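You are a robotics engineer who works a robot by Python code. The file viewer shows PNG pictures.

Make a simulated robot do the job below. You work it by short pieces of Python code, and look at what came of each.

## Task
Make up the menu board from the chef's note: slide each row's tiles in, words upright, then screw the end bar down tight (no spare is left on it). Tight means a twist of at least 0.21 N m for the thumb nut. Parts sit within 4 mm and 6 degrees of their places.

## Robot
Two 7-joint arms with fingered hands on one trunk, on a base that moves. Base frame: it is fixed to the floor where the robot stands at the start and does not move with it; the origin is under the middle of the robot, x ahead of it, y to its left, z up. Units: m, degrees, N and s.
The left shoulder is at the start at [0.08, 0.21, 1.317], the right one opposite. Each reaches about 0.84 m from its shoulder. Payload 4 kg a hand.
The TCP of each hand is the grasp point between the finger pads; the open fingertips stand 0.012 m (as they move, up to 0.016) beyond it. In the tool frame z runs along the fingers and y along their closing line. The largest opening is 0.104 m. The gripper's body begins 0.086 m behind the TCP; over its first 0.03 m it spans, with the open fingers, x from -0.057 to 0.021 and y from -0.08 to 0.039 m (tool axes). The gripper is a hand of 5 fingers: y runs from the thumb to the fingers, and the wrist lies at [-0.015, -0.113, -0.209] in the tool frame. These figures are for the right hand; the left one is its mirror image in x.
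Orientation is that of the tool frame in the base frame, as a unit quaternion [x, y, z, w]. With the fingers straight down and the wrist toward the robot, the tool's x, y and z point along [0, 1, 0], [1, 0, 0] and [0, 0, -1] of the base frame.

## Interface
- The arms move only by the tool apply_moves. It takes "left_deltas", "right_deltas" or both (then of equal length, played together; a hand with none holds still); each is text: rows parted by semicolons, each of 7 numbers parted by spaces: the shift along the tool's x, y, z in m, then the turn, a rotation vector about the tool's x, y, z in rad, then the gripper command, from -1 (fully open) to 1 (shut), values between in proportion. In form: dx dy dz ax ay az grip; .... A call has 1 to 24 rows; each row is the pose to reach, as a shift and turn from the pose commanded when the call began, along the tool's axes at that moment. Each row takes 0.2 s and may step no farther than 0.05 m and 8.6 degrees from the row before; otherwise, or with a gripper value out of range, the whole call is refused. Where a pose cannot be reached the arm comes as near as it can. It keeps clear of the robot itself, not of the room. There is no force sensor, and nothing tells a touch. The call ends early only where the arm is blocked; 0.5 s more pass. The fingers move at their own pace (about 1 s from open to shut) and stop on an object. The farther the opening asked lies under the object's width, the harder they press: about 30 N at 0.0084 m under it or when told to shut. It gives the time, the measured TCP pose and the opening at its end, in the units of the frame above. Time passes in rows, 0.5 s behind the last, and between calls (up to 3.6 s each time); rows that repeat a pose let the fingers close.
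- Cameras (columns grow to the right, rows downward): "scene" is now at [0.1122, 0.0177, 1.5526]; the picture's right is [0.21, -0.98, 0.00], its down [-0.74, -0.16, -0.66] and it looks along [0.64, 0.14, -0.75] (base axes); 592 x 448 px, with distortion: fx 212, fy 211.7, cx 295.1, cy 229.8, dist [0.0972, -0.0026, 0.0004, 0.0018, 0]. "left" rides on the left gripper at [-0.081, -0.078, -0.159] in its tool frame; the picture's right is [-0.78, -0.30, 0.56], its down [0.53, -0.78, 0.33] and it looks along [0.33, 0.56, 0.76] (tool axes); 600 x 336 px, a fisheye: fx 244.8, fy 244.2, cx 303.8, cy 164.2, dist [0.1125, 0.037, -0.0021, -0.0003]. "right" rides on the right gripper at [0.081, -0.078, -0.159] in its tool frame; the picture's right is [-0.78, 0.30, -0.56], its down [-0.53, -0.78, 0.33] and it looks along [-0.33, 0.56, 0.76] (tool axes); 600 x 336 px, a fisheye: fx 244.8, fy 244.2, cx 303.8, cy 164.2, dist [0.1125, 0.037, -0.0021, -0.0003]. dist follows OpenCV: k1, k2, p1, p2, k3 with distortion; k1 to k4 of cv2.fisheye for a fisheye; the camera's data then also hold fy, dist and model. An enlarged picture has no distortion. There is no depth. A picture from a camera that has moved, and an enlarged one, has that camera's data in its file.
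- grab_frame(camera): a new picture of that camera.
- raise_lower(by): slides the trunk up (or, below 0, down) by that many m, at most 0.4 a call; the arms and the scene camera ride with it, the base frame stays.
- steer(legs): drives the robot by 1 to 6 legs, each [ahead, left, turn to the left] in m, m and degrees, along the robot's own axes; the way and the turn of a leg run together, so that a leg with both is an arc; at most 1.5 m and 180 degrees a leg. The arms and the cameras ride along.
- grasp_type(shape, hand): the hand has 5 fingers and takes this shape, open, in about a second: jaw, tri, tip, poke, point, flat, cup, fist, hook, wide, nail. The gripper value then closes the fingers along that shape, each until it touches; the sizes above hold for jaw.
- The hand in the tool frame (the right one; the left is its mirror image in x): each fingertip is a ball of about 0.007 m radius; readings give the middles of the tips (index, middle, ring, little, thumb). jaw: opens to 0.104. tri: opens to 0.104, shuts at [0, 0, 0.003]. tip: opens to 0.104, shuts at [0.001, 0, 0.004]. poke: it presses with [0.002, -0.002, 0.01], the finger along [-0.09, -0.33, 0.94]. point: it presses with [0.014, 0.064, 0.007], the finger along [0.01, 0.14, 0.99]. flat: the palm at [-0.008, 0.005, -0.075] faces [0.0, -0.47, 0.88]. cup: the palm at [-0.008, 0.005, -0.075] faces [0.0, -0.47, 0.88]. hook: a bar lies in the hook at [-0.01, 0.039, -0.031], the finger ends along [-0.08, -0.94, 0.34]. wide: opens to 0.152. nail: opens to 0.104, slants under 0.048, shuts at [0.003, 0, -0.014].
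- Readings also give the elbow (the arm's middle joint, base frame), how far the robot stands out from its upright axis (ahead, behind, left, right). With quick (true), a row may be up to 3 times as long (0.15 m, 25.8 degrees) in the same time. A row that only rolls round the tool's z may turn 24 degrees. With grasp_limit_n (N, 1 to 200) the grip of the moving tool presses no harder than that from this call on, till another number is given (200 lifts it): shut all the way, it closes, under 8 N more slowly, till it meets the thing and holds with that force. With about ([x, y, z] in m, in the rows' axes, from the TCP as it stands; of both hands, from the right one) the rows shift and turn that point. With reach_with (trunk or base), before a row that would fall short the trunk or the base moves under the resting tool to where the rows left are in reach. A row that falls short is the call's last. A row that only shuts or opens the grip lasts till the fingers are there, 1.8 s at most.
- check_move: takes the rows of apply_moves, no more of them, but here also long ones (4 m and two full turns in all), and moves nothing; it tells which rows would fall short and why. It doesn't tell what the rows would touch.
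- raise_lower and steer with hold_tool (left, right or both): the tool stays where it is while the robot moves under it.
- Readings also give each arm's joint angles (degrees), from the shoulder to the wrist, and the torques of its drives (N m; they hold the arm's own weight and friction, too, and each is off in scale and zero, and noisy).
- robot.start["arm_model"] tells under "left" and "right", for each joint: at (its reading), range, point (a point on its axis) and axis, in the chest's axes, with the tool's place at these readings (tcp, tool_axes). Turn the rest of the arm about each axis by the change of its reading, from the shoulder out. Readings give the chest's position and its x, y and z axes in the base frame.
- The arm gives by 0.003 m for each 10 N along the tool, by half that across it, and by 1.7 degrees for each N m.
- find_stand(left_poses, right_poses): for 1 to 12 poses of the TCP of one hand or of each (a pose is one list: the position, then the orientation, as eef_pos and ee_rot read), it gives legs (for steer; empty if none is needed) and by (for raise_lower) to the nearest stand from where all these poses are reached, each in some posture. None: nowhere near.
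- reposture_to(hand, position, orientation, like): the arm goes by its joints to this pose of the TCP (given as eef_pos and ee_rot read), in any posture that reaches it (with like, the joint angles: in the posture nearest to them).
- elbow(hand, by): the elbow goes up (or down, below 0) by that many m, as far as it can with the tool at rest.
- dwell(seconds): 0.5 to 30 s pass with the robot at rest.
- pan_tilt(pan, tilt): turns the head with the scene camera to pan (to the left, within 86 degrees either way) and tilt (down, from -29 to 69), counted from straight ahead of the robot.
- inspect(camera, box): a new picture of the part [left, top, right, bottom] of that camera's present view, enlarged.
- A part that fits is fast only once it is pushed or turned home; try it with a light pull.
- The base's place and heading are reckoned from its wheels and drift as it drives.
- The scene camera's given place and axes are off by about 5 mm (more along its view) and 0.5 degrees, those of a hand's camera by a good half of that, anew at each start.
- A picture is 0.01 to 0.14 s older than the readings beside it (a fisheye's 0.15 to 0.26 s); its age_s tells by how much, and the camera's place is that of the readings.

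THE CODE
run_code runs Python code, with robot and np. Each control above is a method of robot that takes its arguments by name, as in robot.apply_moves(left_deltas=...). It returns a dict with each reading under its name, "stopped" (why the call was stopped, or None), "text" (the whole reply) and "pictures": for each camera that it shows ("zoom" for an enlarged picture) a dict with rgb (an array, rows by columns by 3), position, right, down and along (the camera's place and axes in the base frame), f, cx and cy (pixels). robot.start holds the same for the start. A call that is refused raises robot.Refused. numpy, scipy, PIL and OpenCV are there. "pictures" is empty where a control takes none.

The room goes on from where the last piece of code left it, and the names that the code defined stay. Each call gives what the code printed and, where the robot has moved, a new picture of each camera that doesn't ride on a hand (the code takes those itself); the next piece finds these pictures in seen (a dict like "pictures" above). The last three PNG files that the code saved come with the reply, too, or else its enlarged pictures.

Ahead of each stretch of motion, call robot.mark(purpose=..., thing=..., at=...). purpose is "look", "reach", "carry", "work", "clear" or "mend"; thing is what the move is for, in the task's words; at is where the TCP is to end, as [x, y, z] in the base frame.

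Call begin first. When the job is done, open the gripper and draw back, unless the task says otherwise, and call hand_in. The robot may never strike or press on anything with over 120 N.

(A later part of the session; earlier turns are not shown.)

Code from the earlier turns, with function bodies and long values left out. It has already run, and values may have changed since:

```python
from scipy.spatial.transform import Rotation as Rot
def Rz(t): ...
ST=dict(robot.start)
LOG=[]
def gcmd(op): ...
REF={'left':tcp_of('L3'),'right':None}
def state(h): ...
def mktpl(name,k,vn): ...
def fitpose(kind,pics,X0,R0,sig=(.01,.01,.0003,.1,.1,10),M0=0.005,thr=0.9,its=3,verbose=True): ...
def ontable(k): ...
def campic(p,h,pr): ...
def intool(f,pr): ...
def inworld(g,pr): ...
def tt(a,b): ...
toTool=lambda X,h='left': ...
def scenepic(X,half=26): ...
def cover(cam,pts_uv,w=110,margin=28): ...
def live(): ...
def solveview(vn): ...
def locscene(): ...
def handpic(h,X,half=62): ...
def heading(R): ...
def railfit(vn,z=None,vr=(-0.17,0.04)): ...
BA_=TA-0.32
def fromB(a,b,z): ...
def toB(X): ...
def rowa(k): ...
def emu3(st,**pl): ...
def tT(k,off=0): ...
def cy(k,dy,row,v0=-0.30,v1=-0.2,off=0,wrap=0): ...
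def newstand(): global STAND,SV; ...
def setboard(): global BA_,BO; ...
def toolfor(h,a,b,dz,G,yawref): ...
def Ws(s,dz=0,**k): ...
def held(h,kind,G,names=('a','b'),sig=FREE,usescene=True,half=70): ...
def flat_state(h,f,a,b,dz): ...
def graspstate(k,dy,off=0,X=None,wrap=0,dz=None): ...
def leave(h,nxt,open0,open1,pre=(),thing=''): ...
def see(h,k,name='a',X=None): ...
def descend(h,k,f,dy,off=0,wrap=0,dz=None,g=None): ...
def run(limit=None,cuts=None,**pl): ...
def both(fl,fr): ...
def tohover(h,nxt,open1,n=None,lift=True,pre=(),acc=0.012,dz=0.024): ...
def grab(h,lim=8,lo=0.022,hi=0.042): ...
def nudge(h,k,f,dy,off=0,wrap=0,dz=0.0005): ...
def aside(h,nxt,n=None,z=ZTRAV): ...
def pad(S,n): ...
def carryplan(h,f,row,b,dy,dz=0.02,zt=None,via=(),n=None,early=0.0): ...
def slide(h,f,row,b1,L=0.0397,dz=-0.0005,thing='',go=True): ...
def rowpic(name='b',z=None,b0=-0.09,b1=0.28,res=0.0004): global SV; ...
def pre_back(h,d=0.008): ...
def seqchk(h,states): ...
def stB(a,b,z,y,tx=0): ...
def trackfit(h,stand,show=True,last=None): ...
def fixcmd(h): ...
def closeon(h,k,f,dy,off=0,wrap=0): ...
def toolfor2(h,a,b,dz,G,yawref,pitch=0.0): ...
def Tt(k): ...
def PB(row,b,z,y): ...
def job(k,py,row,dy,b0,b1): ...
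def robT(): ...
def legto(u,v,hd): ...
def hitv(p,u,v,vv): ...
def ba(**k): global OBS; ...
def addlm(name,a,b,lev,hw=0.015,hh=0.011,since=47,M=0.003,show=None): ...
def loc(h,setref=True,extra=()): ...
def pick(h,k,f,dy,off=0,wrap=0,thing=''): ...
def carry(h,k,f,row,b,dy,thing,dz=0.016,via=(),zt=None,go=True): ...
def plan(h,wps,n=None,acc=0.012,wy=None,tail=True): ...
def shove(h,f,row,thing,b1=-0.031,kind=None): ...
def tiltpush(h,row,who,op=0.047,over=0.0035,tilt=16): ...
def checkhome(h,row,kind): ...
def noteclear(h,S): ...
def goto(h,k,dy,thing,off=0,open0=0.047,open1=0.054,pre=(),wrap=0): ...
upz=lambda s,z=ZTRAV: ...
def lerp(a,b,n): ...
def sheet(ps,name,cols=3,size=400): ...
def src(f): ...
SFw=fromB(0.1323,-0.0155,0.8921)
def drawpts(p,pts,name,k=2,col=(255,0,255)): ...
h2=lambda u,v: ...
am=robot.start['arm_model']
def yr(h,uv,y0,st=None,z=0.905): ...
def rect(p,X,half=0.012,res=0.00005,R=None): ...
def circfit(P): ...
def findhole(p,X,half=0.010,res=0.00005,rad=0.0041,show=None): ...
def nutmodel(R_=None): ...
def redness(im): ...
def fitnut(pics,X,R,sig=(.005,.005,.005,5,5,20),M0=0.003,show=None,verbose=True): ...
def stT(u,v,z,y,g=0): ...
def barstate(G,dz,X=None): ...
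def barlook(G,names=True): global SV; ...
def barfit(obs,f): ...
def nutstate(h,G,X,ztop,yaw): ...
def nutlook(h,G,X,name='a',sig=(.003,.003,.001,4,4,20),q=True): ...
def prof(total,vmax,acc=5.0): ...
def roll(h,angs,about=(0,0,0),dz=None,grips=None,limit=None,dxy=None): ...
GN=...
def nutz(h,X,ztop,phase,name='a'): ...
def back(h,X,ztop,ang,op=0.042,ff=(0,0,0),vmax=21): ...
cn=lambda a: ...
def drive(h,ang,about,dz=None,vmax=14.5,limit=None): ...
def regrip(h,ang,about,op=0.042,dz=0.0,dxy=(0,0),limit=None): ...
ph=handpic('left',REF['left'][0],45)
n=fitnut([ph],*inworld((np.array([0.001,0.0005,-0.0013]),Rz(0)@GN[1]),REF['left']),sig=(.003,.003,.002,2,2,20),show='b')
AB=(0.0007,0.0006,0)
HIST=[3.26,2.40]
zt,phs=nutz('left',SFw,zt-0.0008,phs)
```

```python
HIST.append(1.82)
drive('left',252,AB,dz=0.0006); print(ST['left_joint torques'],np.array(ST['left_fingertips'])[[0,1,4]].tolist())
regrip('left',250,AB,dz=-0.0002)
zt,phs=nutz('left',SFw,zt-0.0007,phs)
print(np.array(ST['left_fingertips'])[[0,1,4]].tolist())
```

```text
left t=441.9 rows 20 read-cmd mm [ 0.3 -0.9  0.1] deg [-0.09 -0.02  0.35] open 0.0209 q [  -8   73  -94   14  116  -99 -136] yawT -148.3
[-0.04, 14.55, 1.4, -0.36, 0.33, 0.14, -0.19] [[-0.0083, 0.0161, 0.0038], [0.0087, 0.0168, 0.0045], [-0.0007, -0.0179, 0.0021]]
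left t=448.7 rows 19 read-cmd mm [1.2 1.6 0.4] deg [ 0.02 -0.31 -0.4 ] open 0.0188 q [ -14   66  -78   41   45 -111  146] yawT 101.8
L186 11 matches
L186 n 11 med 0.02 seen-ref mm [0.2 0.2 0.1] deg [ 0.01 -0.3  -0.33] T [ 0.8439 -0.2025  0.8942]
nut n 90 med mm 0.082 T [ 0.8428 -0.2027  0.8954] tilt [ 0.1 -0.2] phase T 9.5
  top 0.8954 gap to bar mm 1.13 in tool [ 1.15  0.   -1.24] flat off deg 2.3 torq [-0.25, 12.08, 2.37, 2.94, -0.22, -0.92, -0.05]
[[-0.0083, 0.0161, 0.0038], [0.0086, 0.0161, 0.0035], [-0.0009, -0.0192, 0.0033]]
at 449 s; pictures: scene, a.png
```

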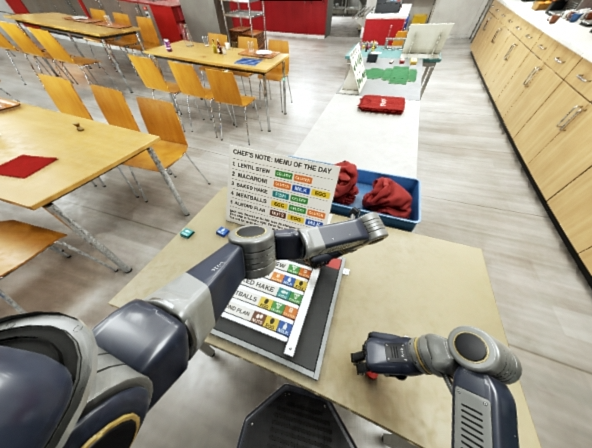

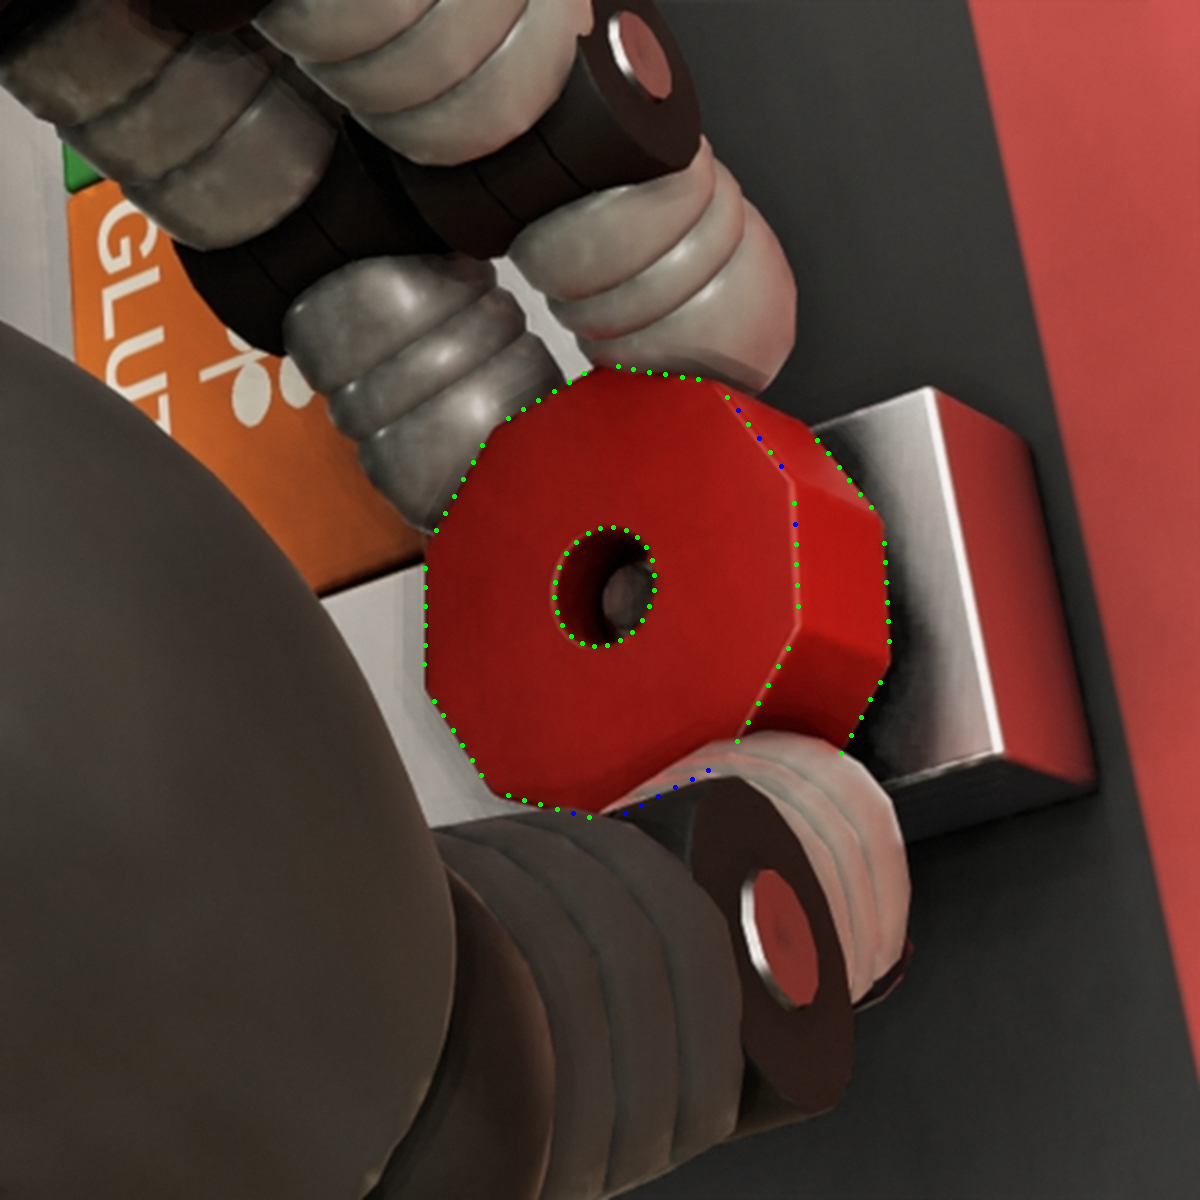

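```python
def fk_(h,q):
    m=am[h]; R=np.eye(3); t=np.zeros(3); ax=[];pt=[];Rs=[]
    for a,p,q0,qq in zip(m['axis'],m['point'],m['at'],q):
        a=np.array(a)/np.linalg.norm(a); p=np.array(p); aw=R@a; pw=R@p+t; ax.append(aw); pt.append(pw)
        Rj=Rot.from_rotvec(aw*np.radians(qq-q0)).as_matrix(); t=Rj@(t-pw)+pw; R=Rj@R; Rs.append(R)
    return np.array(ax),np.array(pt),Rs,R@np.array(m['tcp'])+t,R@np.array(m['tool_axes']).T
def greg(h,q,j):
    ax,pt,Rs,tcp,Rt=fk_(h,q); g=np.array([0,0,1.]); f=[]
    for i in range(j,7):
        for k in range(3): f.append(ax[j]@np.cross(Rs[i][:,k],g))
    return np.array(f+[1.])
GM={}
for h in ('left','right'):
    Q=np.array([l[h+'_joint angles'] for l in LOG if h+'_joint angles' in l]); Tq=np.array([l[h+'_joint torques'] for l in LOG if h+'_joint angles' in l])
    dq=np.r_[np.zeros((1,7)),np.diff(Q,axis=0)]; sg=np.zeros_like(Q)
    for i in range(1,len(Q)): sg[i]=np.where(abs(dq[i])>0.35,np.sign(dq[i]),sg[i-1])
    GM[h]=[]; out=[]
    for j in range(7):
        A=np.array([np.r_[greg(h,q,j),s[j]] for q,s in zip(Q,sg)]); w=np.ones(len(A))
        for it in range(15):
            x=np.linalg.solve((A*w[:,None]).T@A+1e-3*np.eye(A.shape[1]),(A*w[:,None]).T@Tq[:,j]); e=Tq[:,j]-A@x; s=1.48*np.median(abs(e)); w=1/(1+(e/(2*s))**2)
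        GM[h].append((x,s)); out.append((round(s,3),round(x[-1],3)))
    print(h,len(Q),out)
def wrench(h,l=None,about=(0,0,0),ret=False):
    l=l or ST; q=l[h+'_joint angles']; ax,pt,Rs,tcp,Rt=fk_(h,q); c=tcp+Rt@np.array(about)
    e=np.array([l[h+'_joint torques'][j]-greg(h,q,j)@GM[h][j][0][:-1] for j in range(7)]); s=np.array([np.hypot(GM[h][j][1],GM[h][j][0][-1]) for j in range(7)])
    J=np.c_[np.cross(ax,c-pt)@Rt,ax@Rt]; pri=np.diag(1/np.array([20,20,20,0.08,0.08,2.]))
    A=np.vstack([J/s[:,None],pri]); C=np.linalg.inv(A.T@A); x=C@A.T@np.r_[e/s,np.zeros(6)]
    if ret: return x
    print('  hand puts F',x[:3].round(1),'M',x[3:].round(3),'+-',np.sqrt(np.diag(C))[[0,1,2,5]].round(3),'res',((J@x-e)/s).round(1))
for l in LOG[-14:]:
    print(l['time'],end=''); wrench('left',l)
```

```text
left 168 [(np.float64(0.145), np.float64(-0.03)), (np.float64(0.184), np.float64(0.022)), (np.float64(0.097), np.float64(0.005)), (np.float64(0.24), np.float64(-0.014)), (np.float64(0.018), np.float64(-0.0)), (np.float64(0.023), np.float64(0.023)), (np.float64(0.017), np.float64(-0.005))]
right 168 [(np.float64(0.186), np.float64(-0.005)), (np.float64(0.287), np.float64(0.044)), (np.float64(0.112), np.float64(0.007)), (np.float64(0.187), np.float64(0.009)), (np.float64(0.042), np.float64(-0.016)), (np.float64(0.063), np.float64(-0.0)), (np.float64(0.023), np.float64(-0.003))]
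398.3  hand puts F [ 0.2  0.1 -0. ] M [-0.011 -0.048  0.005] +- [0.279 0.336 0.307 0.038] res [-0.1 -0.3  1.2 -1.3 -0.1 -0.1 -0.2]
399.4  hand puts F [-0.2 -0.6 -0.9] M [0.009 0.033 0.007] +- [0.279 0.335 0.307 0.038] res [ 0.  -0.1 -0.3  0.8 -0.  -0.   0.1]
400.3  hand puts F [-0.2 -0.4  0.2] M [ 0.004  0.    -0.053] +- [0.279 0.334 0.308 0.038] res [-0.1  0.3 -0.6 -0.3  0.1  0.   0. ]
401.6  hand puts F [ 2.4 -0.1  3.7] M [-0.03  -0.013  0.047] +- [0.278 0.334 0.309 0.038] res [ 0.7 -0.6  1.3  1.9 -0.2 -0.  -0. ]
406.5  hand puts F [0.9 0.5 4.2] M [ 0.067 -0.11   0.117] +- [0.296 0.312 0.306 0.035] res [ 1.6 -1.5  4.3  1.2 -0.6 -0.1 -0.2]
408.0  hand puts F [ 0.1 -0.2 -0.5] M [ 0.013 -0.01  -0.009] +- [0.297 0.312 0.306 0.035] res [-0.  -0.3  1.  -0.6 -0.2 -0.1 -0. ]
412.4  hand puts F [ 0.3 -0.5 -0.3] M [-0.043 -0.012 -0.051] +- [0.315 0.305 0.314 0.041] res [ 1.1  2.1 -3.   1.6  0.7  0.4  0.1]
414.5  hand puts F [ 0.8  1.8 -0.5] M [0.049 0.035 0.016] +- [0.316 0.304 0.314 0.041] res [-0.8  0.  -0.4 -1.  -0.  -0.1  0.1]
419.3  hand puts F [ 3.  -0.8 -2.1] M [ 0.117 -0.144  0.059] +- [0.297 0.314 0.305 0.035] res [ 1.  -0.1 -1.9 -1.8  0.7 -0.  -0.4]
425.9  hand puts F [ 0.5 -0.1 -0.2] M [0.007 0.013 0.016] +- [0.315 0.304 0.315 0.041] res [-0.2 -0.9  1.2  0.2 -0.3 -0.1 -0. ]
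430.7  hand puts F [ 1.7 -1.   1.5] M [ 0.06  -0.104  0.099] +- [0.296 0.313 0.306 0.035] res [ 1.5  0.5 -2.8  1.5  0.7  0.2 -0.2]
437.2  hand puts F [ 0.9 -0.5 -0.6] M [0.01  0.006 0.002] +- [0.316 0.304 0.316 0.041] res [-0.1  0.4 -0.6 -0.3  0.1  0.   0. ]
441.9  hand puts F [ 1.7 -3.2  0.1] M [ 0.012 -0.033  0.071] +- [0.294 0.313 0.307 0.035] res [ 0.7 -0.3  0.9  1.3 -0.1  0.  -0. ]
448.7  hand puts F [ 0.9  0.3 -0.7] M [ 0.05   0.035 -0.057] +- [0.319 0.301 0.317 0.041] res [-0.8 -0.3  0.1 -0.9 -0.2 -0.1  0.1]
at 449 s; pictures: none, as the robot has not moved
```

```python
HIST.append(1.13); AB=(0.0008,0.0003,0)
drive('left',250,AB,dz=0.0006); wrench('left',about=AB); print(np.array(ST['left_fingertips'])[[0,1,4]].tolist())
def inhand(h,name='b',g=(0.001,0.0003,-0.0013),off=0):
    ph=handpic(h,REF[h][0],45); n=fitnut([ph],REF[h][0]+REF[h][1]@np.array(g),Rz(np.radians(state(h)[3]-18-off)),sig=(.002,.002,.001,1,1,20),show=name,verbose=False)
    fo=(state(h)[3]-np.degrees(np.arctan2(n[1][1,0],n[1][0,0])))%36-18; print('  in tool',(intool(n,REF[h])[0]*1e3).round(2),'flat off %.1f'%fo); return fo
inhand('left')
```

```text
left t=453.2 rows 20 read-cmd mm [-0.6  0.1 -0.4] deg [-0.14 -0.1   0.4 ] open 0.0178 q [  -7   73  -94   16  116  -99 -134] yawT -148.4
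  hand puts F [ 1.5 -2.5 -0.1] M [ 0.066 -0.119  0.106] +- [0.295 0.313 0.306 0.035] res [ 1.8 -0.2 -0.7  1.9  0.4  0.1 -0.2]
[[-0.0088, 0.0147, 0.0043], [0.0088, 0.0176, 0.0043], [-0.0003, -0.0181, 0.0025]]
  in tool [ 0.93  0.11 -2.22] flat off 4.2
at 453 s; pictures: scene, b.png
```

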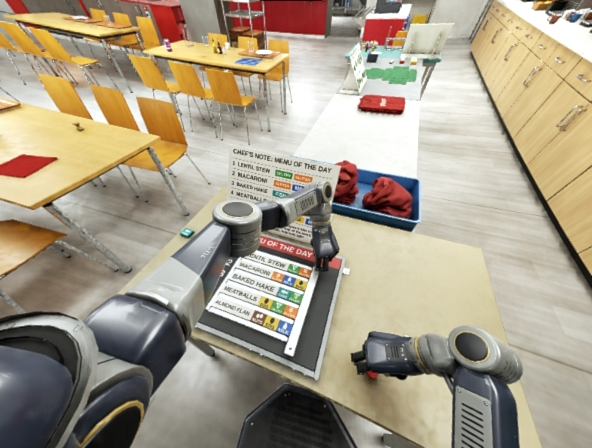

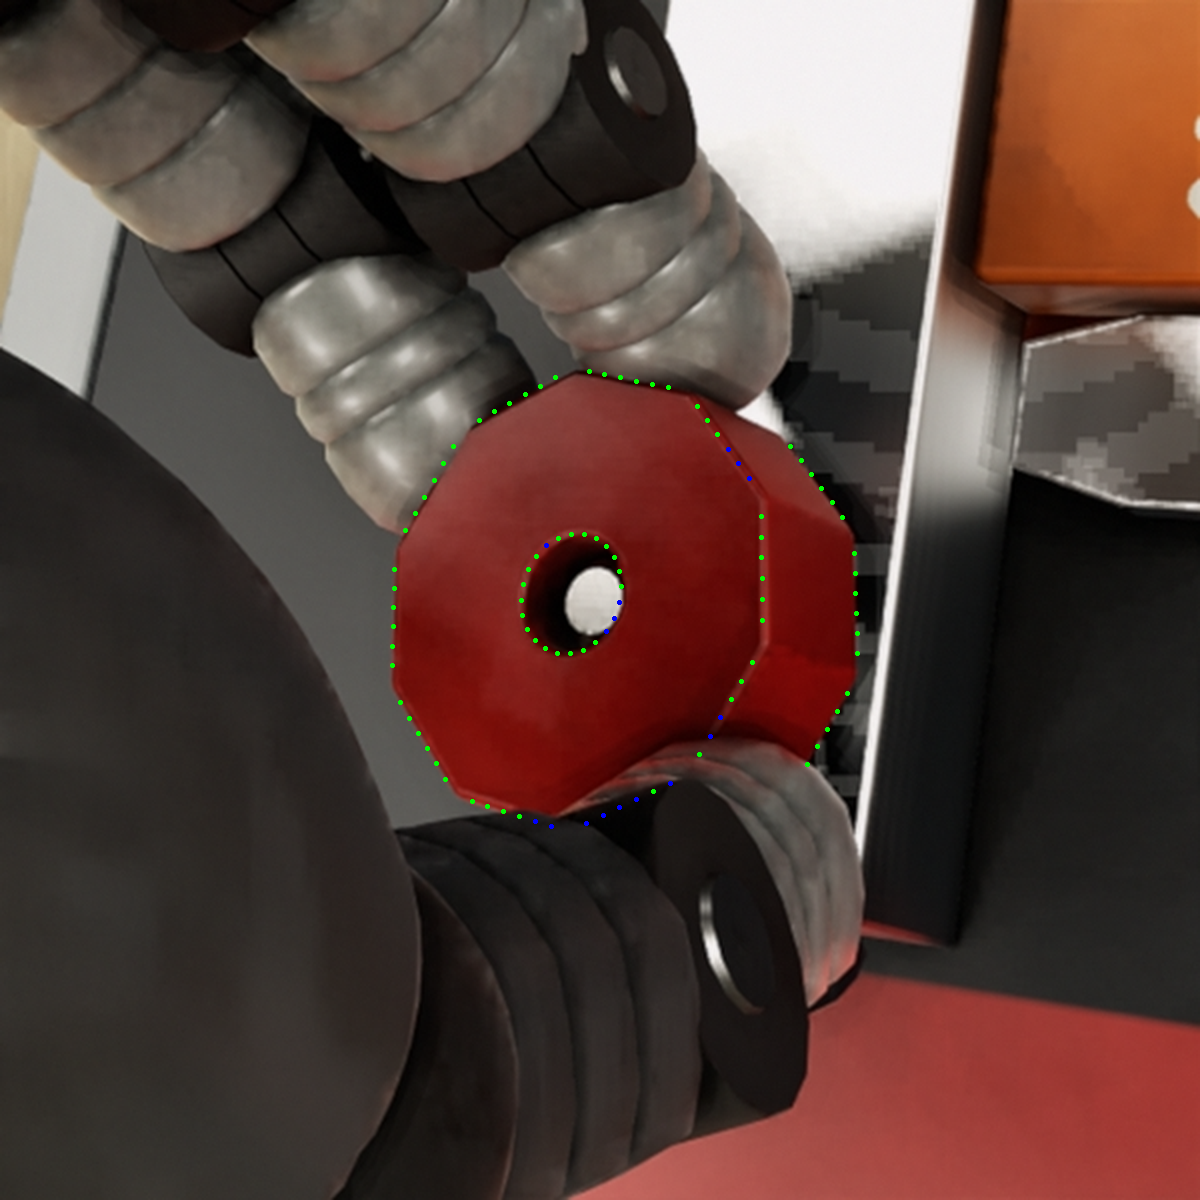

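```python
regrip('left',248,AB,dz=0.0,limit=16)
zt,phs=nutz('left',SFw,zt-0.0007,phs-2); wrench('left',about=AB)
print(np.array(ST['left_fingertips'])[[0,1,4]].tolist())
```

```text
left t=460.2 rows 19 read-cmd mm [2.3 1.9 0.6] deg [ 0.34  0.1  -0.05] open 0.0185 q [ -13   66  -79   42   46 -110  146] yawT 100.1
L187 9 matches
L187 n 9 med 0.05 seen-ref mm [0.3 1.7 0.2] deg [0.23 0.18 0.14] T [ 0.8448 -0.201   0.8938]
nut n 80 med mm 0.102 T [ 0.8427 -0.2026  0.8942] tilt [-0.  -0.1] phase T 4.6
  top 0.8942 gap to bar mm -0.06 in tool [ 2.36 -1.19 -0.44] flat off deg 5.4 torq [-2.13, 11.89, 3.14, 3.85, 0.24, -0.57, -0.12]
  hand puts F [ 2.2 -3.  -1.3] M [-0.019 -0.032 -0.017] +- [0.324 0.297 0.318 0.042] res [ 0.3  1.4 -1.6 -0.6  0.4  0.2  0. ]
[[-0.0092, 0.0122, 0.0036], [0.0094, 0.0152, 0.0039], [-0.0007, -0.0203, 0.0026]]
at 460 s; pictures: scene, a.png
```

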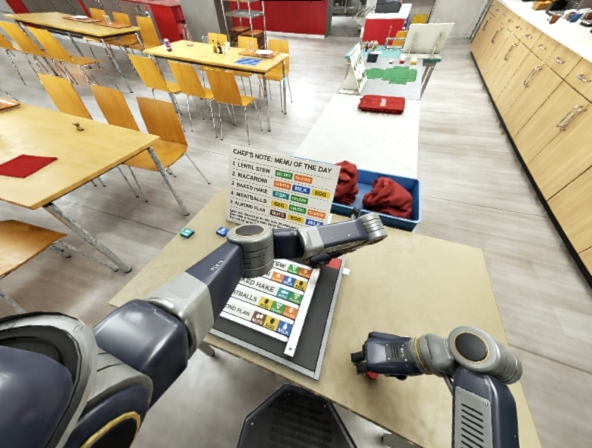

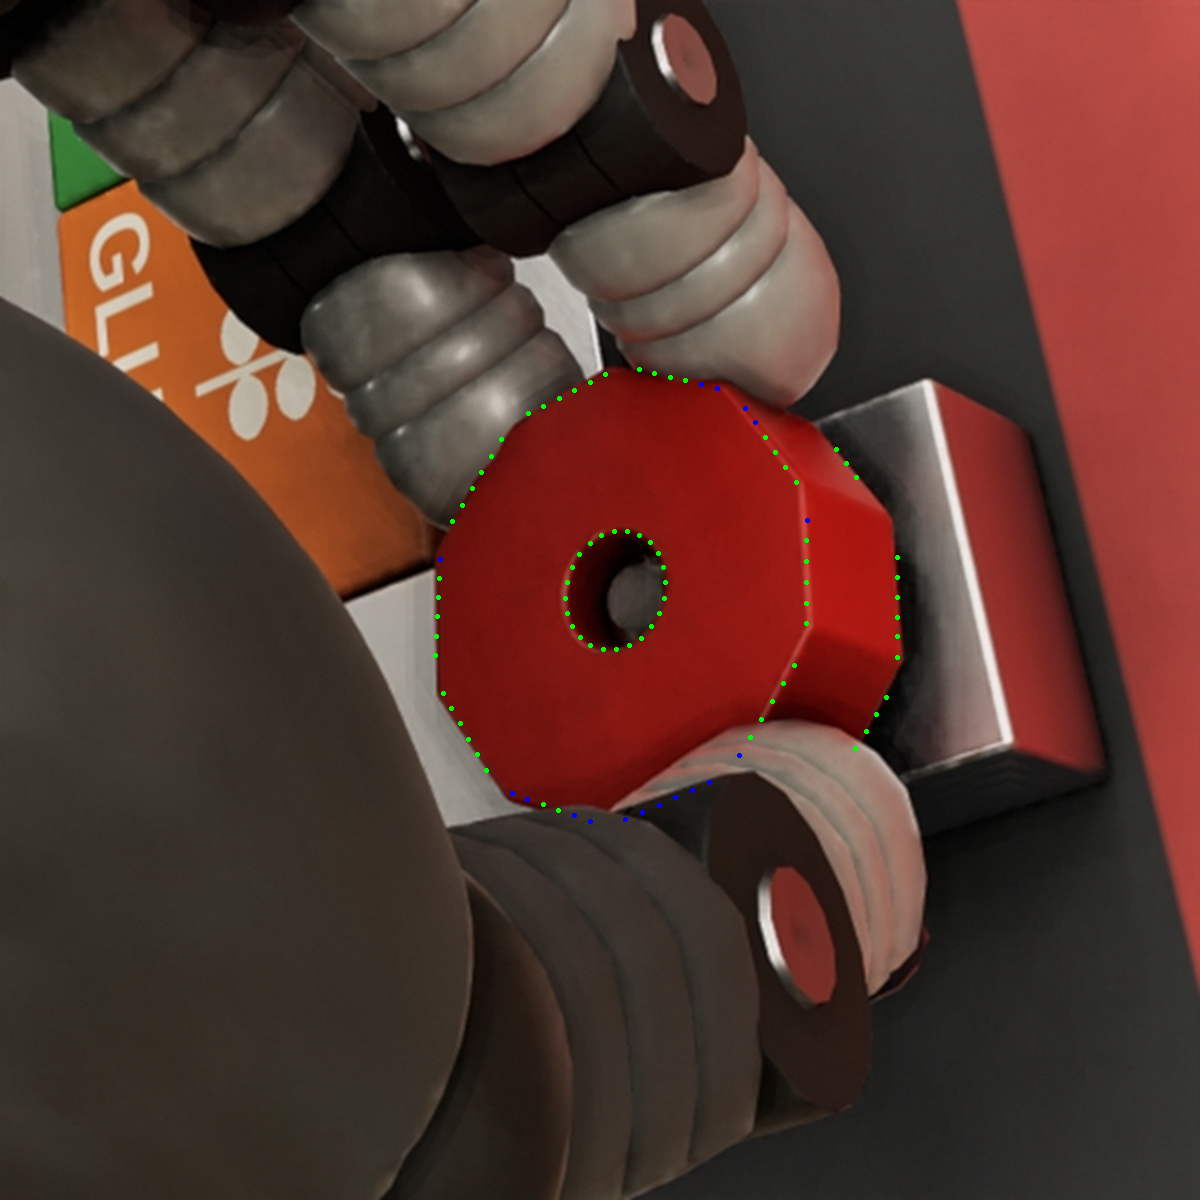

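```python
AB=(0.0015,-0.0004,0)
def step(h,ang,about,dxy=(0,0),dz=None,limit=None,name='b'):
    A=prof(ang,12,5.0); k=A/ang; roll(h,A,about=about,dz=k*(ang/360*0.001 if dz is None else dz),dxy=np.outer(k,dxy),limit=limit)
    wrench(h,about=about); w=wrench(h,about=about,ret=True); print('  tips',np.array(ST[h+'_fingertips'])[[0,1,4]].tolist())
    return w,inhand(h,name,g=(about[0],about[1],-0.0013))
# a force that the hand puts on the nut along +x is eased by shifting the hand along -x
w,fo=step('left',50,AB,dxy=(-0.0003,0.0005))
```

```text
left t=462.1 rows 7 read-cmd mm [ 2.1 -2.   0.2] deg [-0.17 -0.17 -0.02] open 0.0172 q [  4  67 -98  74  36 -94 118] yawT 49.8
  hand puts F [ 2.6 -2.2 -3.2] M [ 0.075 -0.026 -0.037] +- [0.392 0.282 0.374 0.046] res [-1.2 -0.1 -0.2 -1.  -0.1 -0.3  0.1]
  tips [[-0.0088, 0.0115, 0.0042], [0.0094, 0.0152, 0.0039], [0.0007, -0.0199, 0.0029]]
  in tool [ 1.84 -1.46 -1.58] flat off -2.3
at 462 s; pictures: scene, b.png
```

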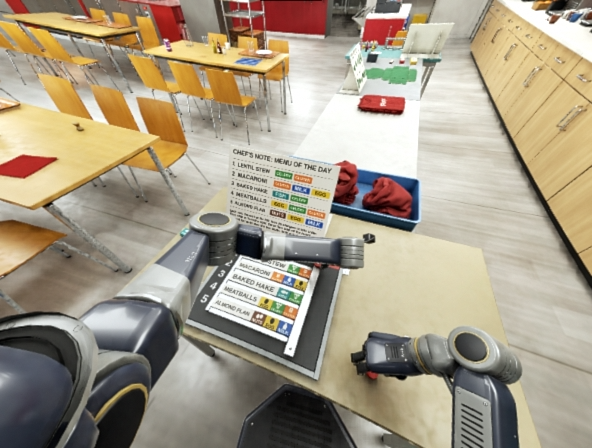

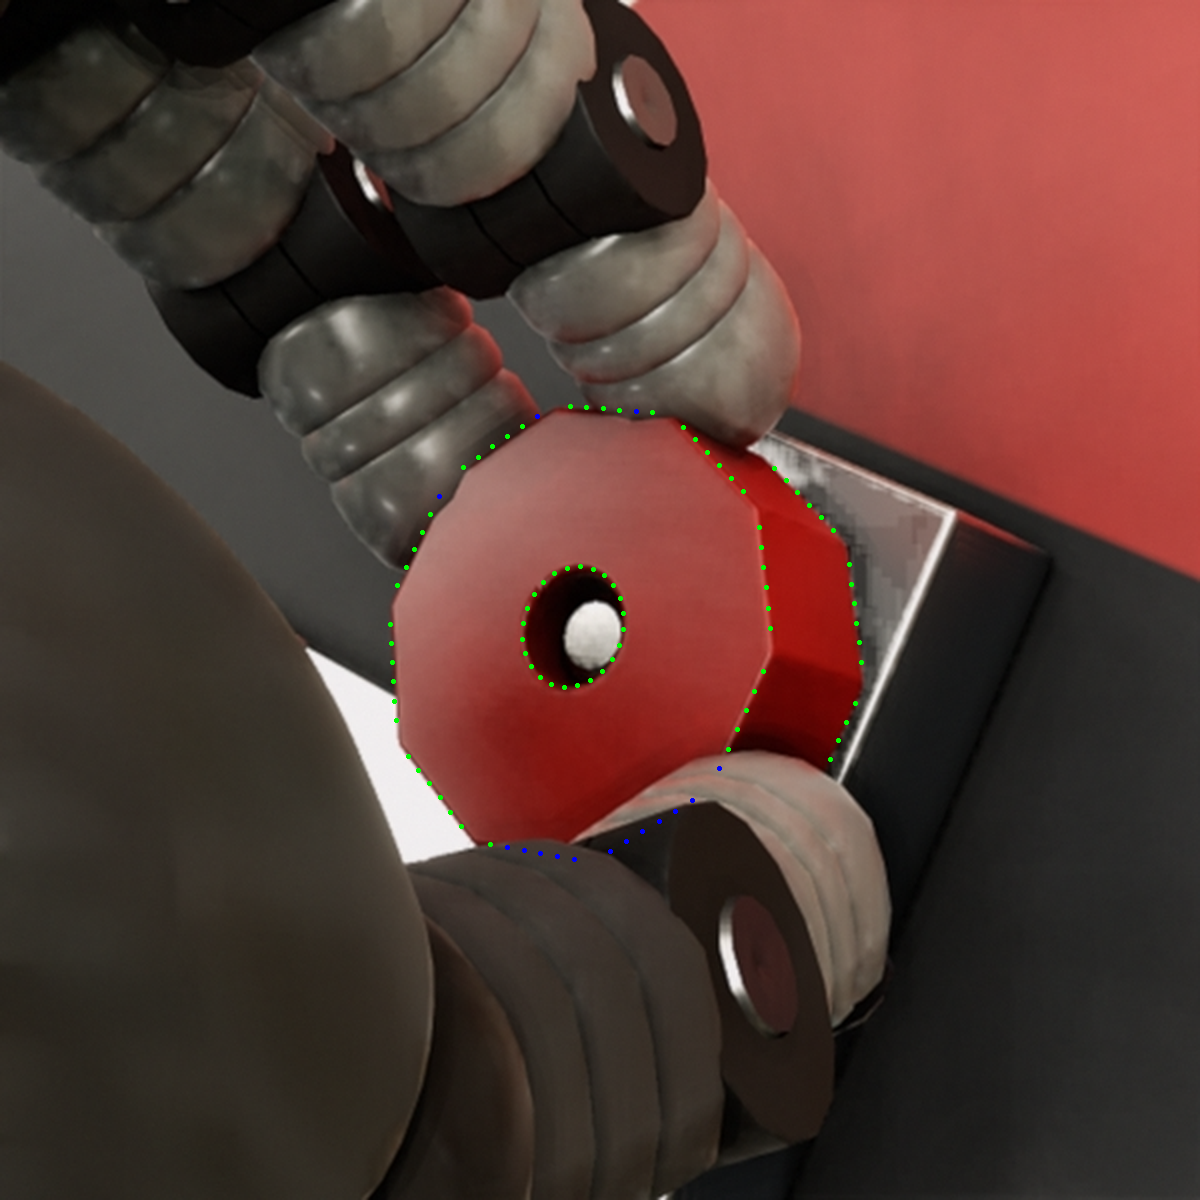

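```python
AB=(0.0015,-0.0008,0); fo0=fo
for i in range(3):
    w,fo=step('left',60,AB,dz=0.0003)
    if w[5]>0.13 or abs(fo-fo0)>6: break
```

```text
left t=464.1 rows 7 read-cmd mm [ 1.2 -3.  -0.5] deg [-0.57 -0.08 -0.04] open 0.0179 q [  24   76 -112   90   36  -51   73] yawT -10.6
  hand puts F [ 3.  -1.8 -2.8] M [ 0.067 -0.261  0.149] +- [0.284 0.515 0.491 0.04 ] res [-2.1 -3.4  1.4  1.2 -0.8 -1.8 -0. ]
  tips [[-0.0104, 0.012, 0.0031], [0.0084, 0.0148, 0.0036], [0.0002, -0.0203, 0.0018]]
  in tool [ 2.18 -1.9  -1.9 ] flat off 1.2
at 464 s; pictures: scene, b.png
```

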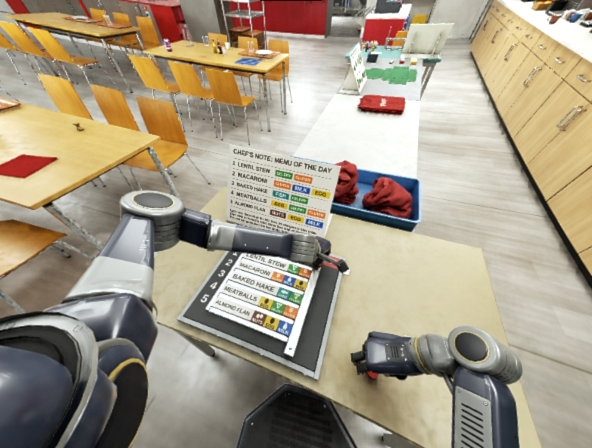

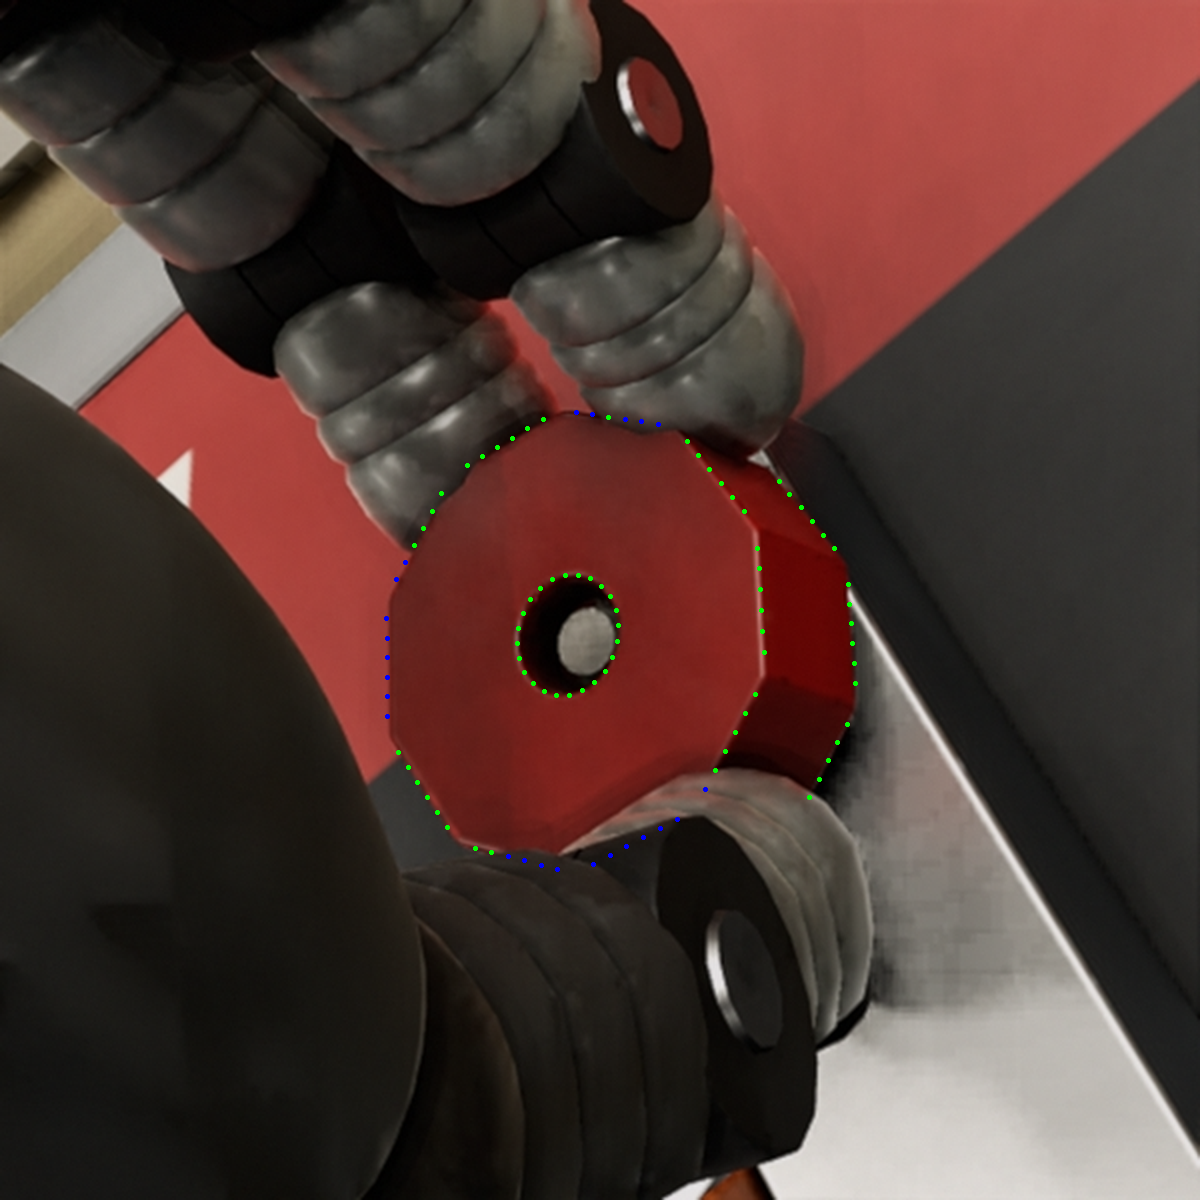

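```python
def wrench(h,l=None,about=(0,0,0),ret=False,pm=0.25):
    l=l or ST; q=l[h+'_joint angles']; ax,pt,Rs,tcp,Rt=fk_(h,q); c=tcp+Rt@np.array(about)
    e=np.array([l[h+'_joint torques'][j]-greg(h,q,j)@GM[h][j][0][:-1] for j in range(7)]); s=np.array([np.hypot(GM[h][j][1],GM[h][j][0][-1]) for j in range(7)])*[1.3,1.6,1.6,1.2,1.6,1.6,1.2]
    J=np.c_[np.cross(ax,c-pt)@Rt,ax@Rt]; pri=np.diag(1/np.array([20,20,20,pm,pm,2.]))
    A=np.vstack([J/s[:,None],pri]); C=np.linalg.inv(A.T@A); x=C@A.T@np.r_[e/s,np.zeros(6)]
    if ret: return x
    print('  hand puts F',x[:3].round(1),'M',x[3:].round(3),'+-',np.sqrt(np.diag(C))[[0,1,2,3,4,5]].round(2),'e',e.round(2))
wrench('left',about=AB); wrench('left',about=AB,pm=0.02)
w,fo=step('left',35,AB,dz=0.0002); wrench('left',about=AB,pm=0.02)
```

```text
hand puts F [ 3.8 -1.4 -2.7] M [ 0.129 -0.444  0.257] +- [0.5  0.97 0.74 0.16 0.11 0.07] e [ 1.5   1.58 -0.02 -0.47 -0.02 -0.33 -0.07]
  hand puts F [ 2.1 -2.  -2.7] M [ 0.004 -0.015 -0.005] +- [0.21 0.48 0.71 0.02 0.02 0.03] e [ 1.5   1.58 -0.02 -0.47 -0.02 -0.33 -0.07]
left t=465.4 rows 5 read-cmd mm [ 0.6 -2.  -0.5] deg [-0.32 -0.2  -0.2 ] open 0.0174 q [  24   87 -125   82   80  -18   16] yawT -45.3
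  hand puts F [ 4.8 -2.7  1.1] M [-0.205 -0.754  0.495] +- [0.63 0.88 0.8  0.15 0.16 0.11] e [ 1.79  1.94 -1.91 -1.9  -0.12 -0.44 -0.17]
  tips [[-0.0088, 0.0131, 0.0044], [0.0089, 0.0145, 0.004], [-0.0021, -0.02, 0.0035]]
  in tool [ 1.68 -2.13 -1.58] flat off -4.4
  hand puts F [ 2.5 -2.5 -0. ] M [-0.011 -0.015  0.019] +- [0.27 0.55 0.75 0.02 0.02 0.03] e [ 1.79  1.94 -1.91 -1.9  -0.12 -0.44 -0.17]
at 465 s; pictures: scene, b.png
```

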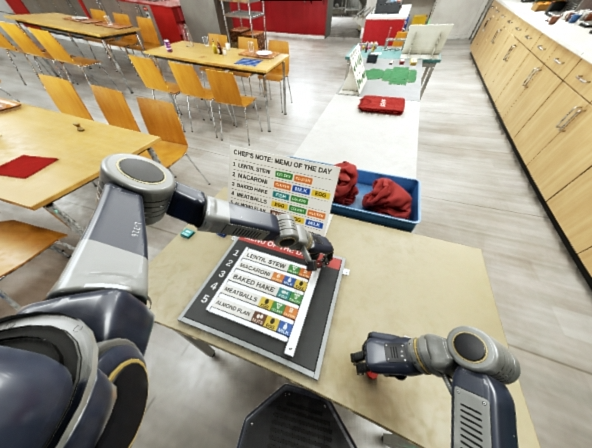

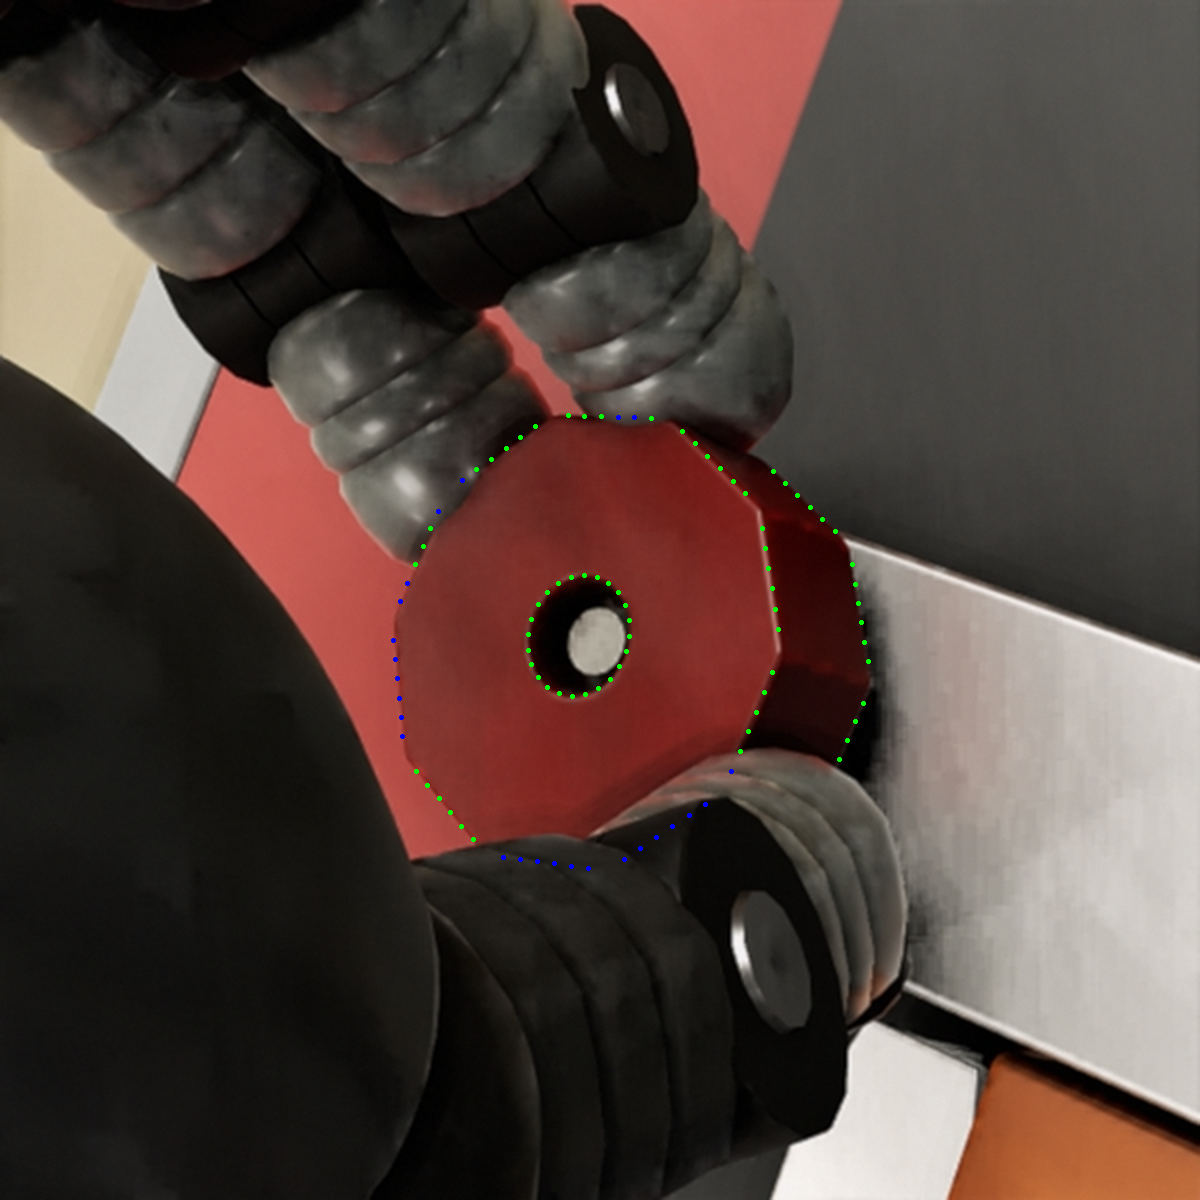

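```python
def twist(h,l=None,about=(0,0,0),v=True):
    """twist from the joints, the tilting moments taken as small; the wrist joints count most"""
    l=l or ST; q=l[h+'_joint angles']; ax,pt,Rs,tcp,Rt=fk_(h,q); c=tcp+Rt@np.array(about)
    e=np.array([l[h+'_joint torques'][j]-greg(h,q,j)@GM[h][j][0][:-1] for j in range(7)]); s=np.array([0.6,0.8,0.7,0.7,0.05,0.05,0.022])
    J=np.c_[np.cross(ax,c-pt)@Rt,ax@Rt]; A=np.vstack([J/s[:,None],np.diag(1/np.array([20,20,20,0.03,0.03,2.]))]); C=np.linalg.inv(A.T@A); x=C@A.T@np.r_[e/s,np.zeros(6)]
    if v: print('  t',l['time'],'F',x[:3].round(1),'twist %.3f +- %.3f'%(x[5],np.sqrt(C[5,5])),'e',e.round(2))
    return x
for l in LOG[-12:]: twist('left',l,AB)
def step(h,ang,about,dxy=(0,0),dz=None,limit=None,name='b'):
    A=prof(ang,12,5.0 if ang>25 else 3.0); k=A/ang; roll(h,A,about=about,dz=k*(ang/360*0.001 if dz is None else dz),dxy=np.outer(k,dxy),limit=limit)
    w=twist(h,about=about); print('  tips',np.array(ST[h+'_fingertips'])[[0,1,4]].tolist())
    return w,inhand(h,name,g=(about[0],about[1],-0.0013),off=FO[0])
FO=[-8]
w,fo=step('left',20,AB,dz=0.0)
```

```text
t 414.5 F [ 0.9  1.7 -0.3] twist 0.029 +- 0.032 e [ 0.68 -0.33 -0.19 -0.03 -0.   -0.44 -0.04]
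  t 419.3 F [ 2.2 -1.1 -1.5] twist -0.033 +- 0.031 e [-0.89  1.83  0.83  0.61  0.32  0.41 -0.05]
  t 425.9 F [ 0.5 -0.2 -0.2] twist 0.021 +- 0.032 e [-0.15  0.07 -0.07  0.07  0.11 -0.05 -0.04]
  t 430.7 F [ 1.2 -1.1  1.8] twist 0.040 +- 0.031 e [-0.53 -0.11  0.24 -0.4  -0.12  0.48 -0.1 ]
  t 437.2 F [ 0.9 -0.6 -0.5] twist 0.005 +- 0.032 e [-0.41 -0.04  0.23  0.35  0.2  -0.05 -0.04]
  t 441.9 F [ 1.6 -3.2  0.1] twist 0.056 +- 0.031 e [ 0.34  1.38 -0.07 -0.88 -0.23  0.71 -0.14]
  t 448.7 F [ 1.1  0.1 -0.6] twist -0.043 +- 0.032 e [ 0.12 -0.03  0.07  0.25  0.16 -0.23  0.  ]
  t 453.2 F [ 0.9 -2.6  0.1] twist 0.036 +- 0.031 e [-0.01  1.18  0.03 -0.85 -0.28  0.51 -0.09]
  t 460.2 F [ 2.1 -2.9 -1.3] twist -0.033 +- 0.032 e [-1.76 -0.17  0.75  1.24  0.63  0.11 -0.07]
  t 462.1 F [ 2.5 -2.4 -2.9] twist -0.055 +- 0.031 e [-0.19  0.03  0.3   1.11  0.42 -0.42 -0.05]
  t 464.1 F [ 1.6 -1.9 -2.5] twist 0.013 +- 0.031 e [ 1.5   1.58 -0.02 -0.47 -0.02 -0.33 -0.07]
  t 465.4 F [ 1.6 -3.6 -3. ] twist 0.110 +- 0.042 e [ 1.79  1.94 -1.91 -1.9  -0.12 -0.44 -0.17]
left t=466.8 rows 5 read-cmd mm [-0.  -4.4 -1. ] deg [-0.17 -0.19 -0.19] open 0.0173 q [  28   77 -111   74  106  -34  -39] yawT -65.2
  t 466.8 F [ 3.1 -3.   1.3] twist 0.011 +- 0.037 e [ 2.57  0.43 -1.07 -2.92 -0.7  -0.15 -0.17]
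  tips [[-0.0088, 0.0131, 0.0044], [0.0077, 0.0166, 0.0037], [0.0007, -0.0192, 0.002]]
  in tool [ 2.23 -1.85 -1.66] flat off -1.8
at 467 s; pictures: scene, b.png
```

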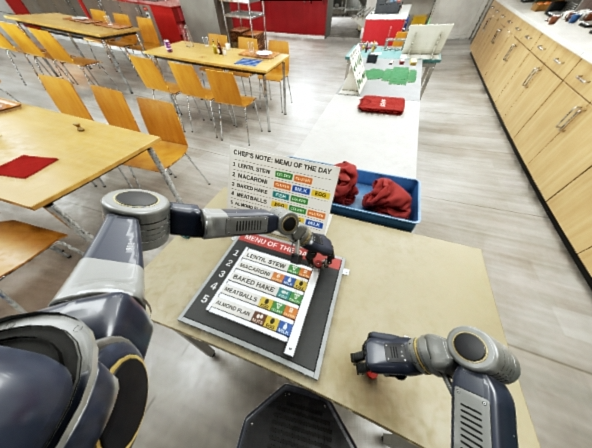

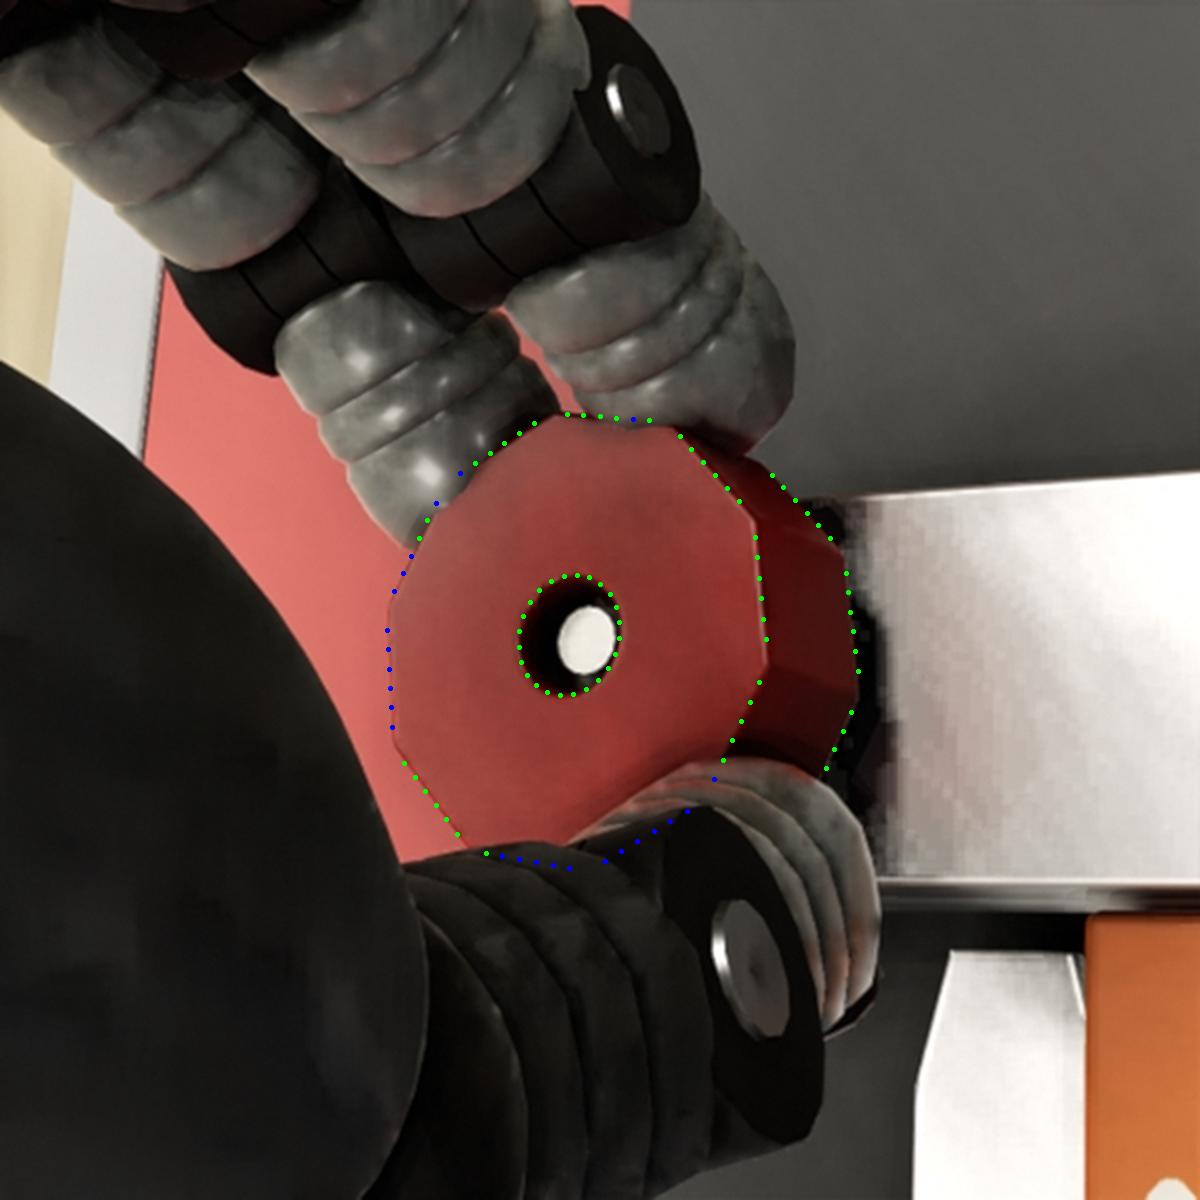

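```python
FO=[-2]
for i in range(2):
    w,fo=step('left',41,AB,dz=0.0001)
    if w[5]>0.13 or abs(fo+1)>7: break
```

```text
left t=468.2 rows 6 read-cmd mm [-2.1 -2.3  0.6] deg [ 0.46 -0.48 -0.13] open 0.0174 q [ 17  72 -98  50 121 -69 -91] yawT -105.5
  t 468.2 F [ 2.5 -1.9  0.5] twist 0.090 +- 0.031 e [ 0.99  0.45  0.52 -1.6  -0.48  0.53 -0.19]
  tips [[-0.0088, 0.0131, 0.0044], [0.0077, 0.0166, 0.0037], [0.0007, -0.0192, 0.002]]
  in tool [ 2.3  -1.85 -1.7 ] flat off -1.8
left t=470.0 rows 6 read-cmd mm [-0.3 -2.4  1.1] deg [ 0.37 -0.05  0.21] open 0.0174 q [  -6   74  -97   18  119  -97 -132] yawT -146.6
  t 470.0 F [ 0.6 -1.7  1.6] twist 0.236 +- 0.031 e [-0.36  0.03  0.   -0.62 -0.38  0.36 -0.24]
  tips [[-0.0081, 0.0135, 0.0036], [0.0087, 0.0157, 0.0044], [-0.0043, -0.0184, 0.0018]]
  in tool [ 0.58 -1.77 -1.43] flat off -16.7
at 470 s; pictures: scene, b.png
```

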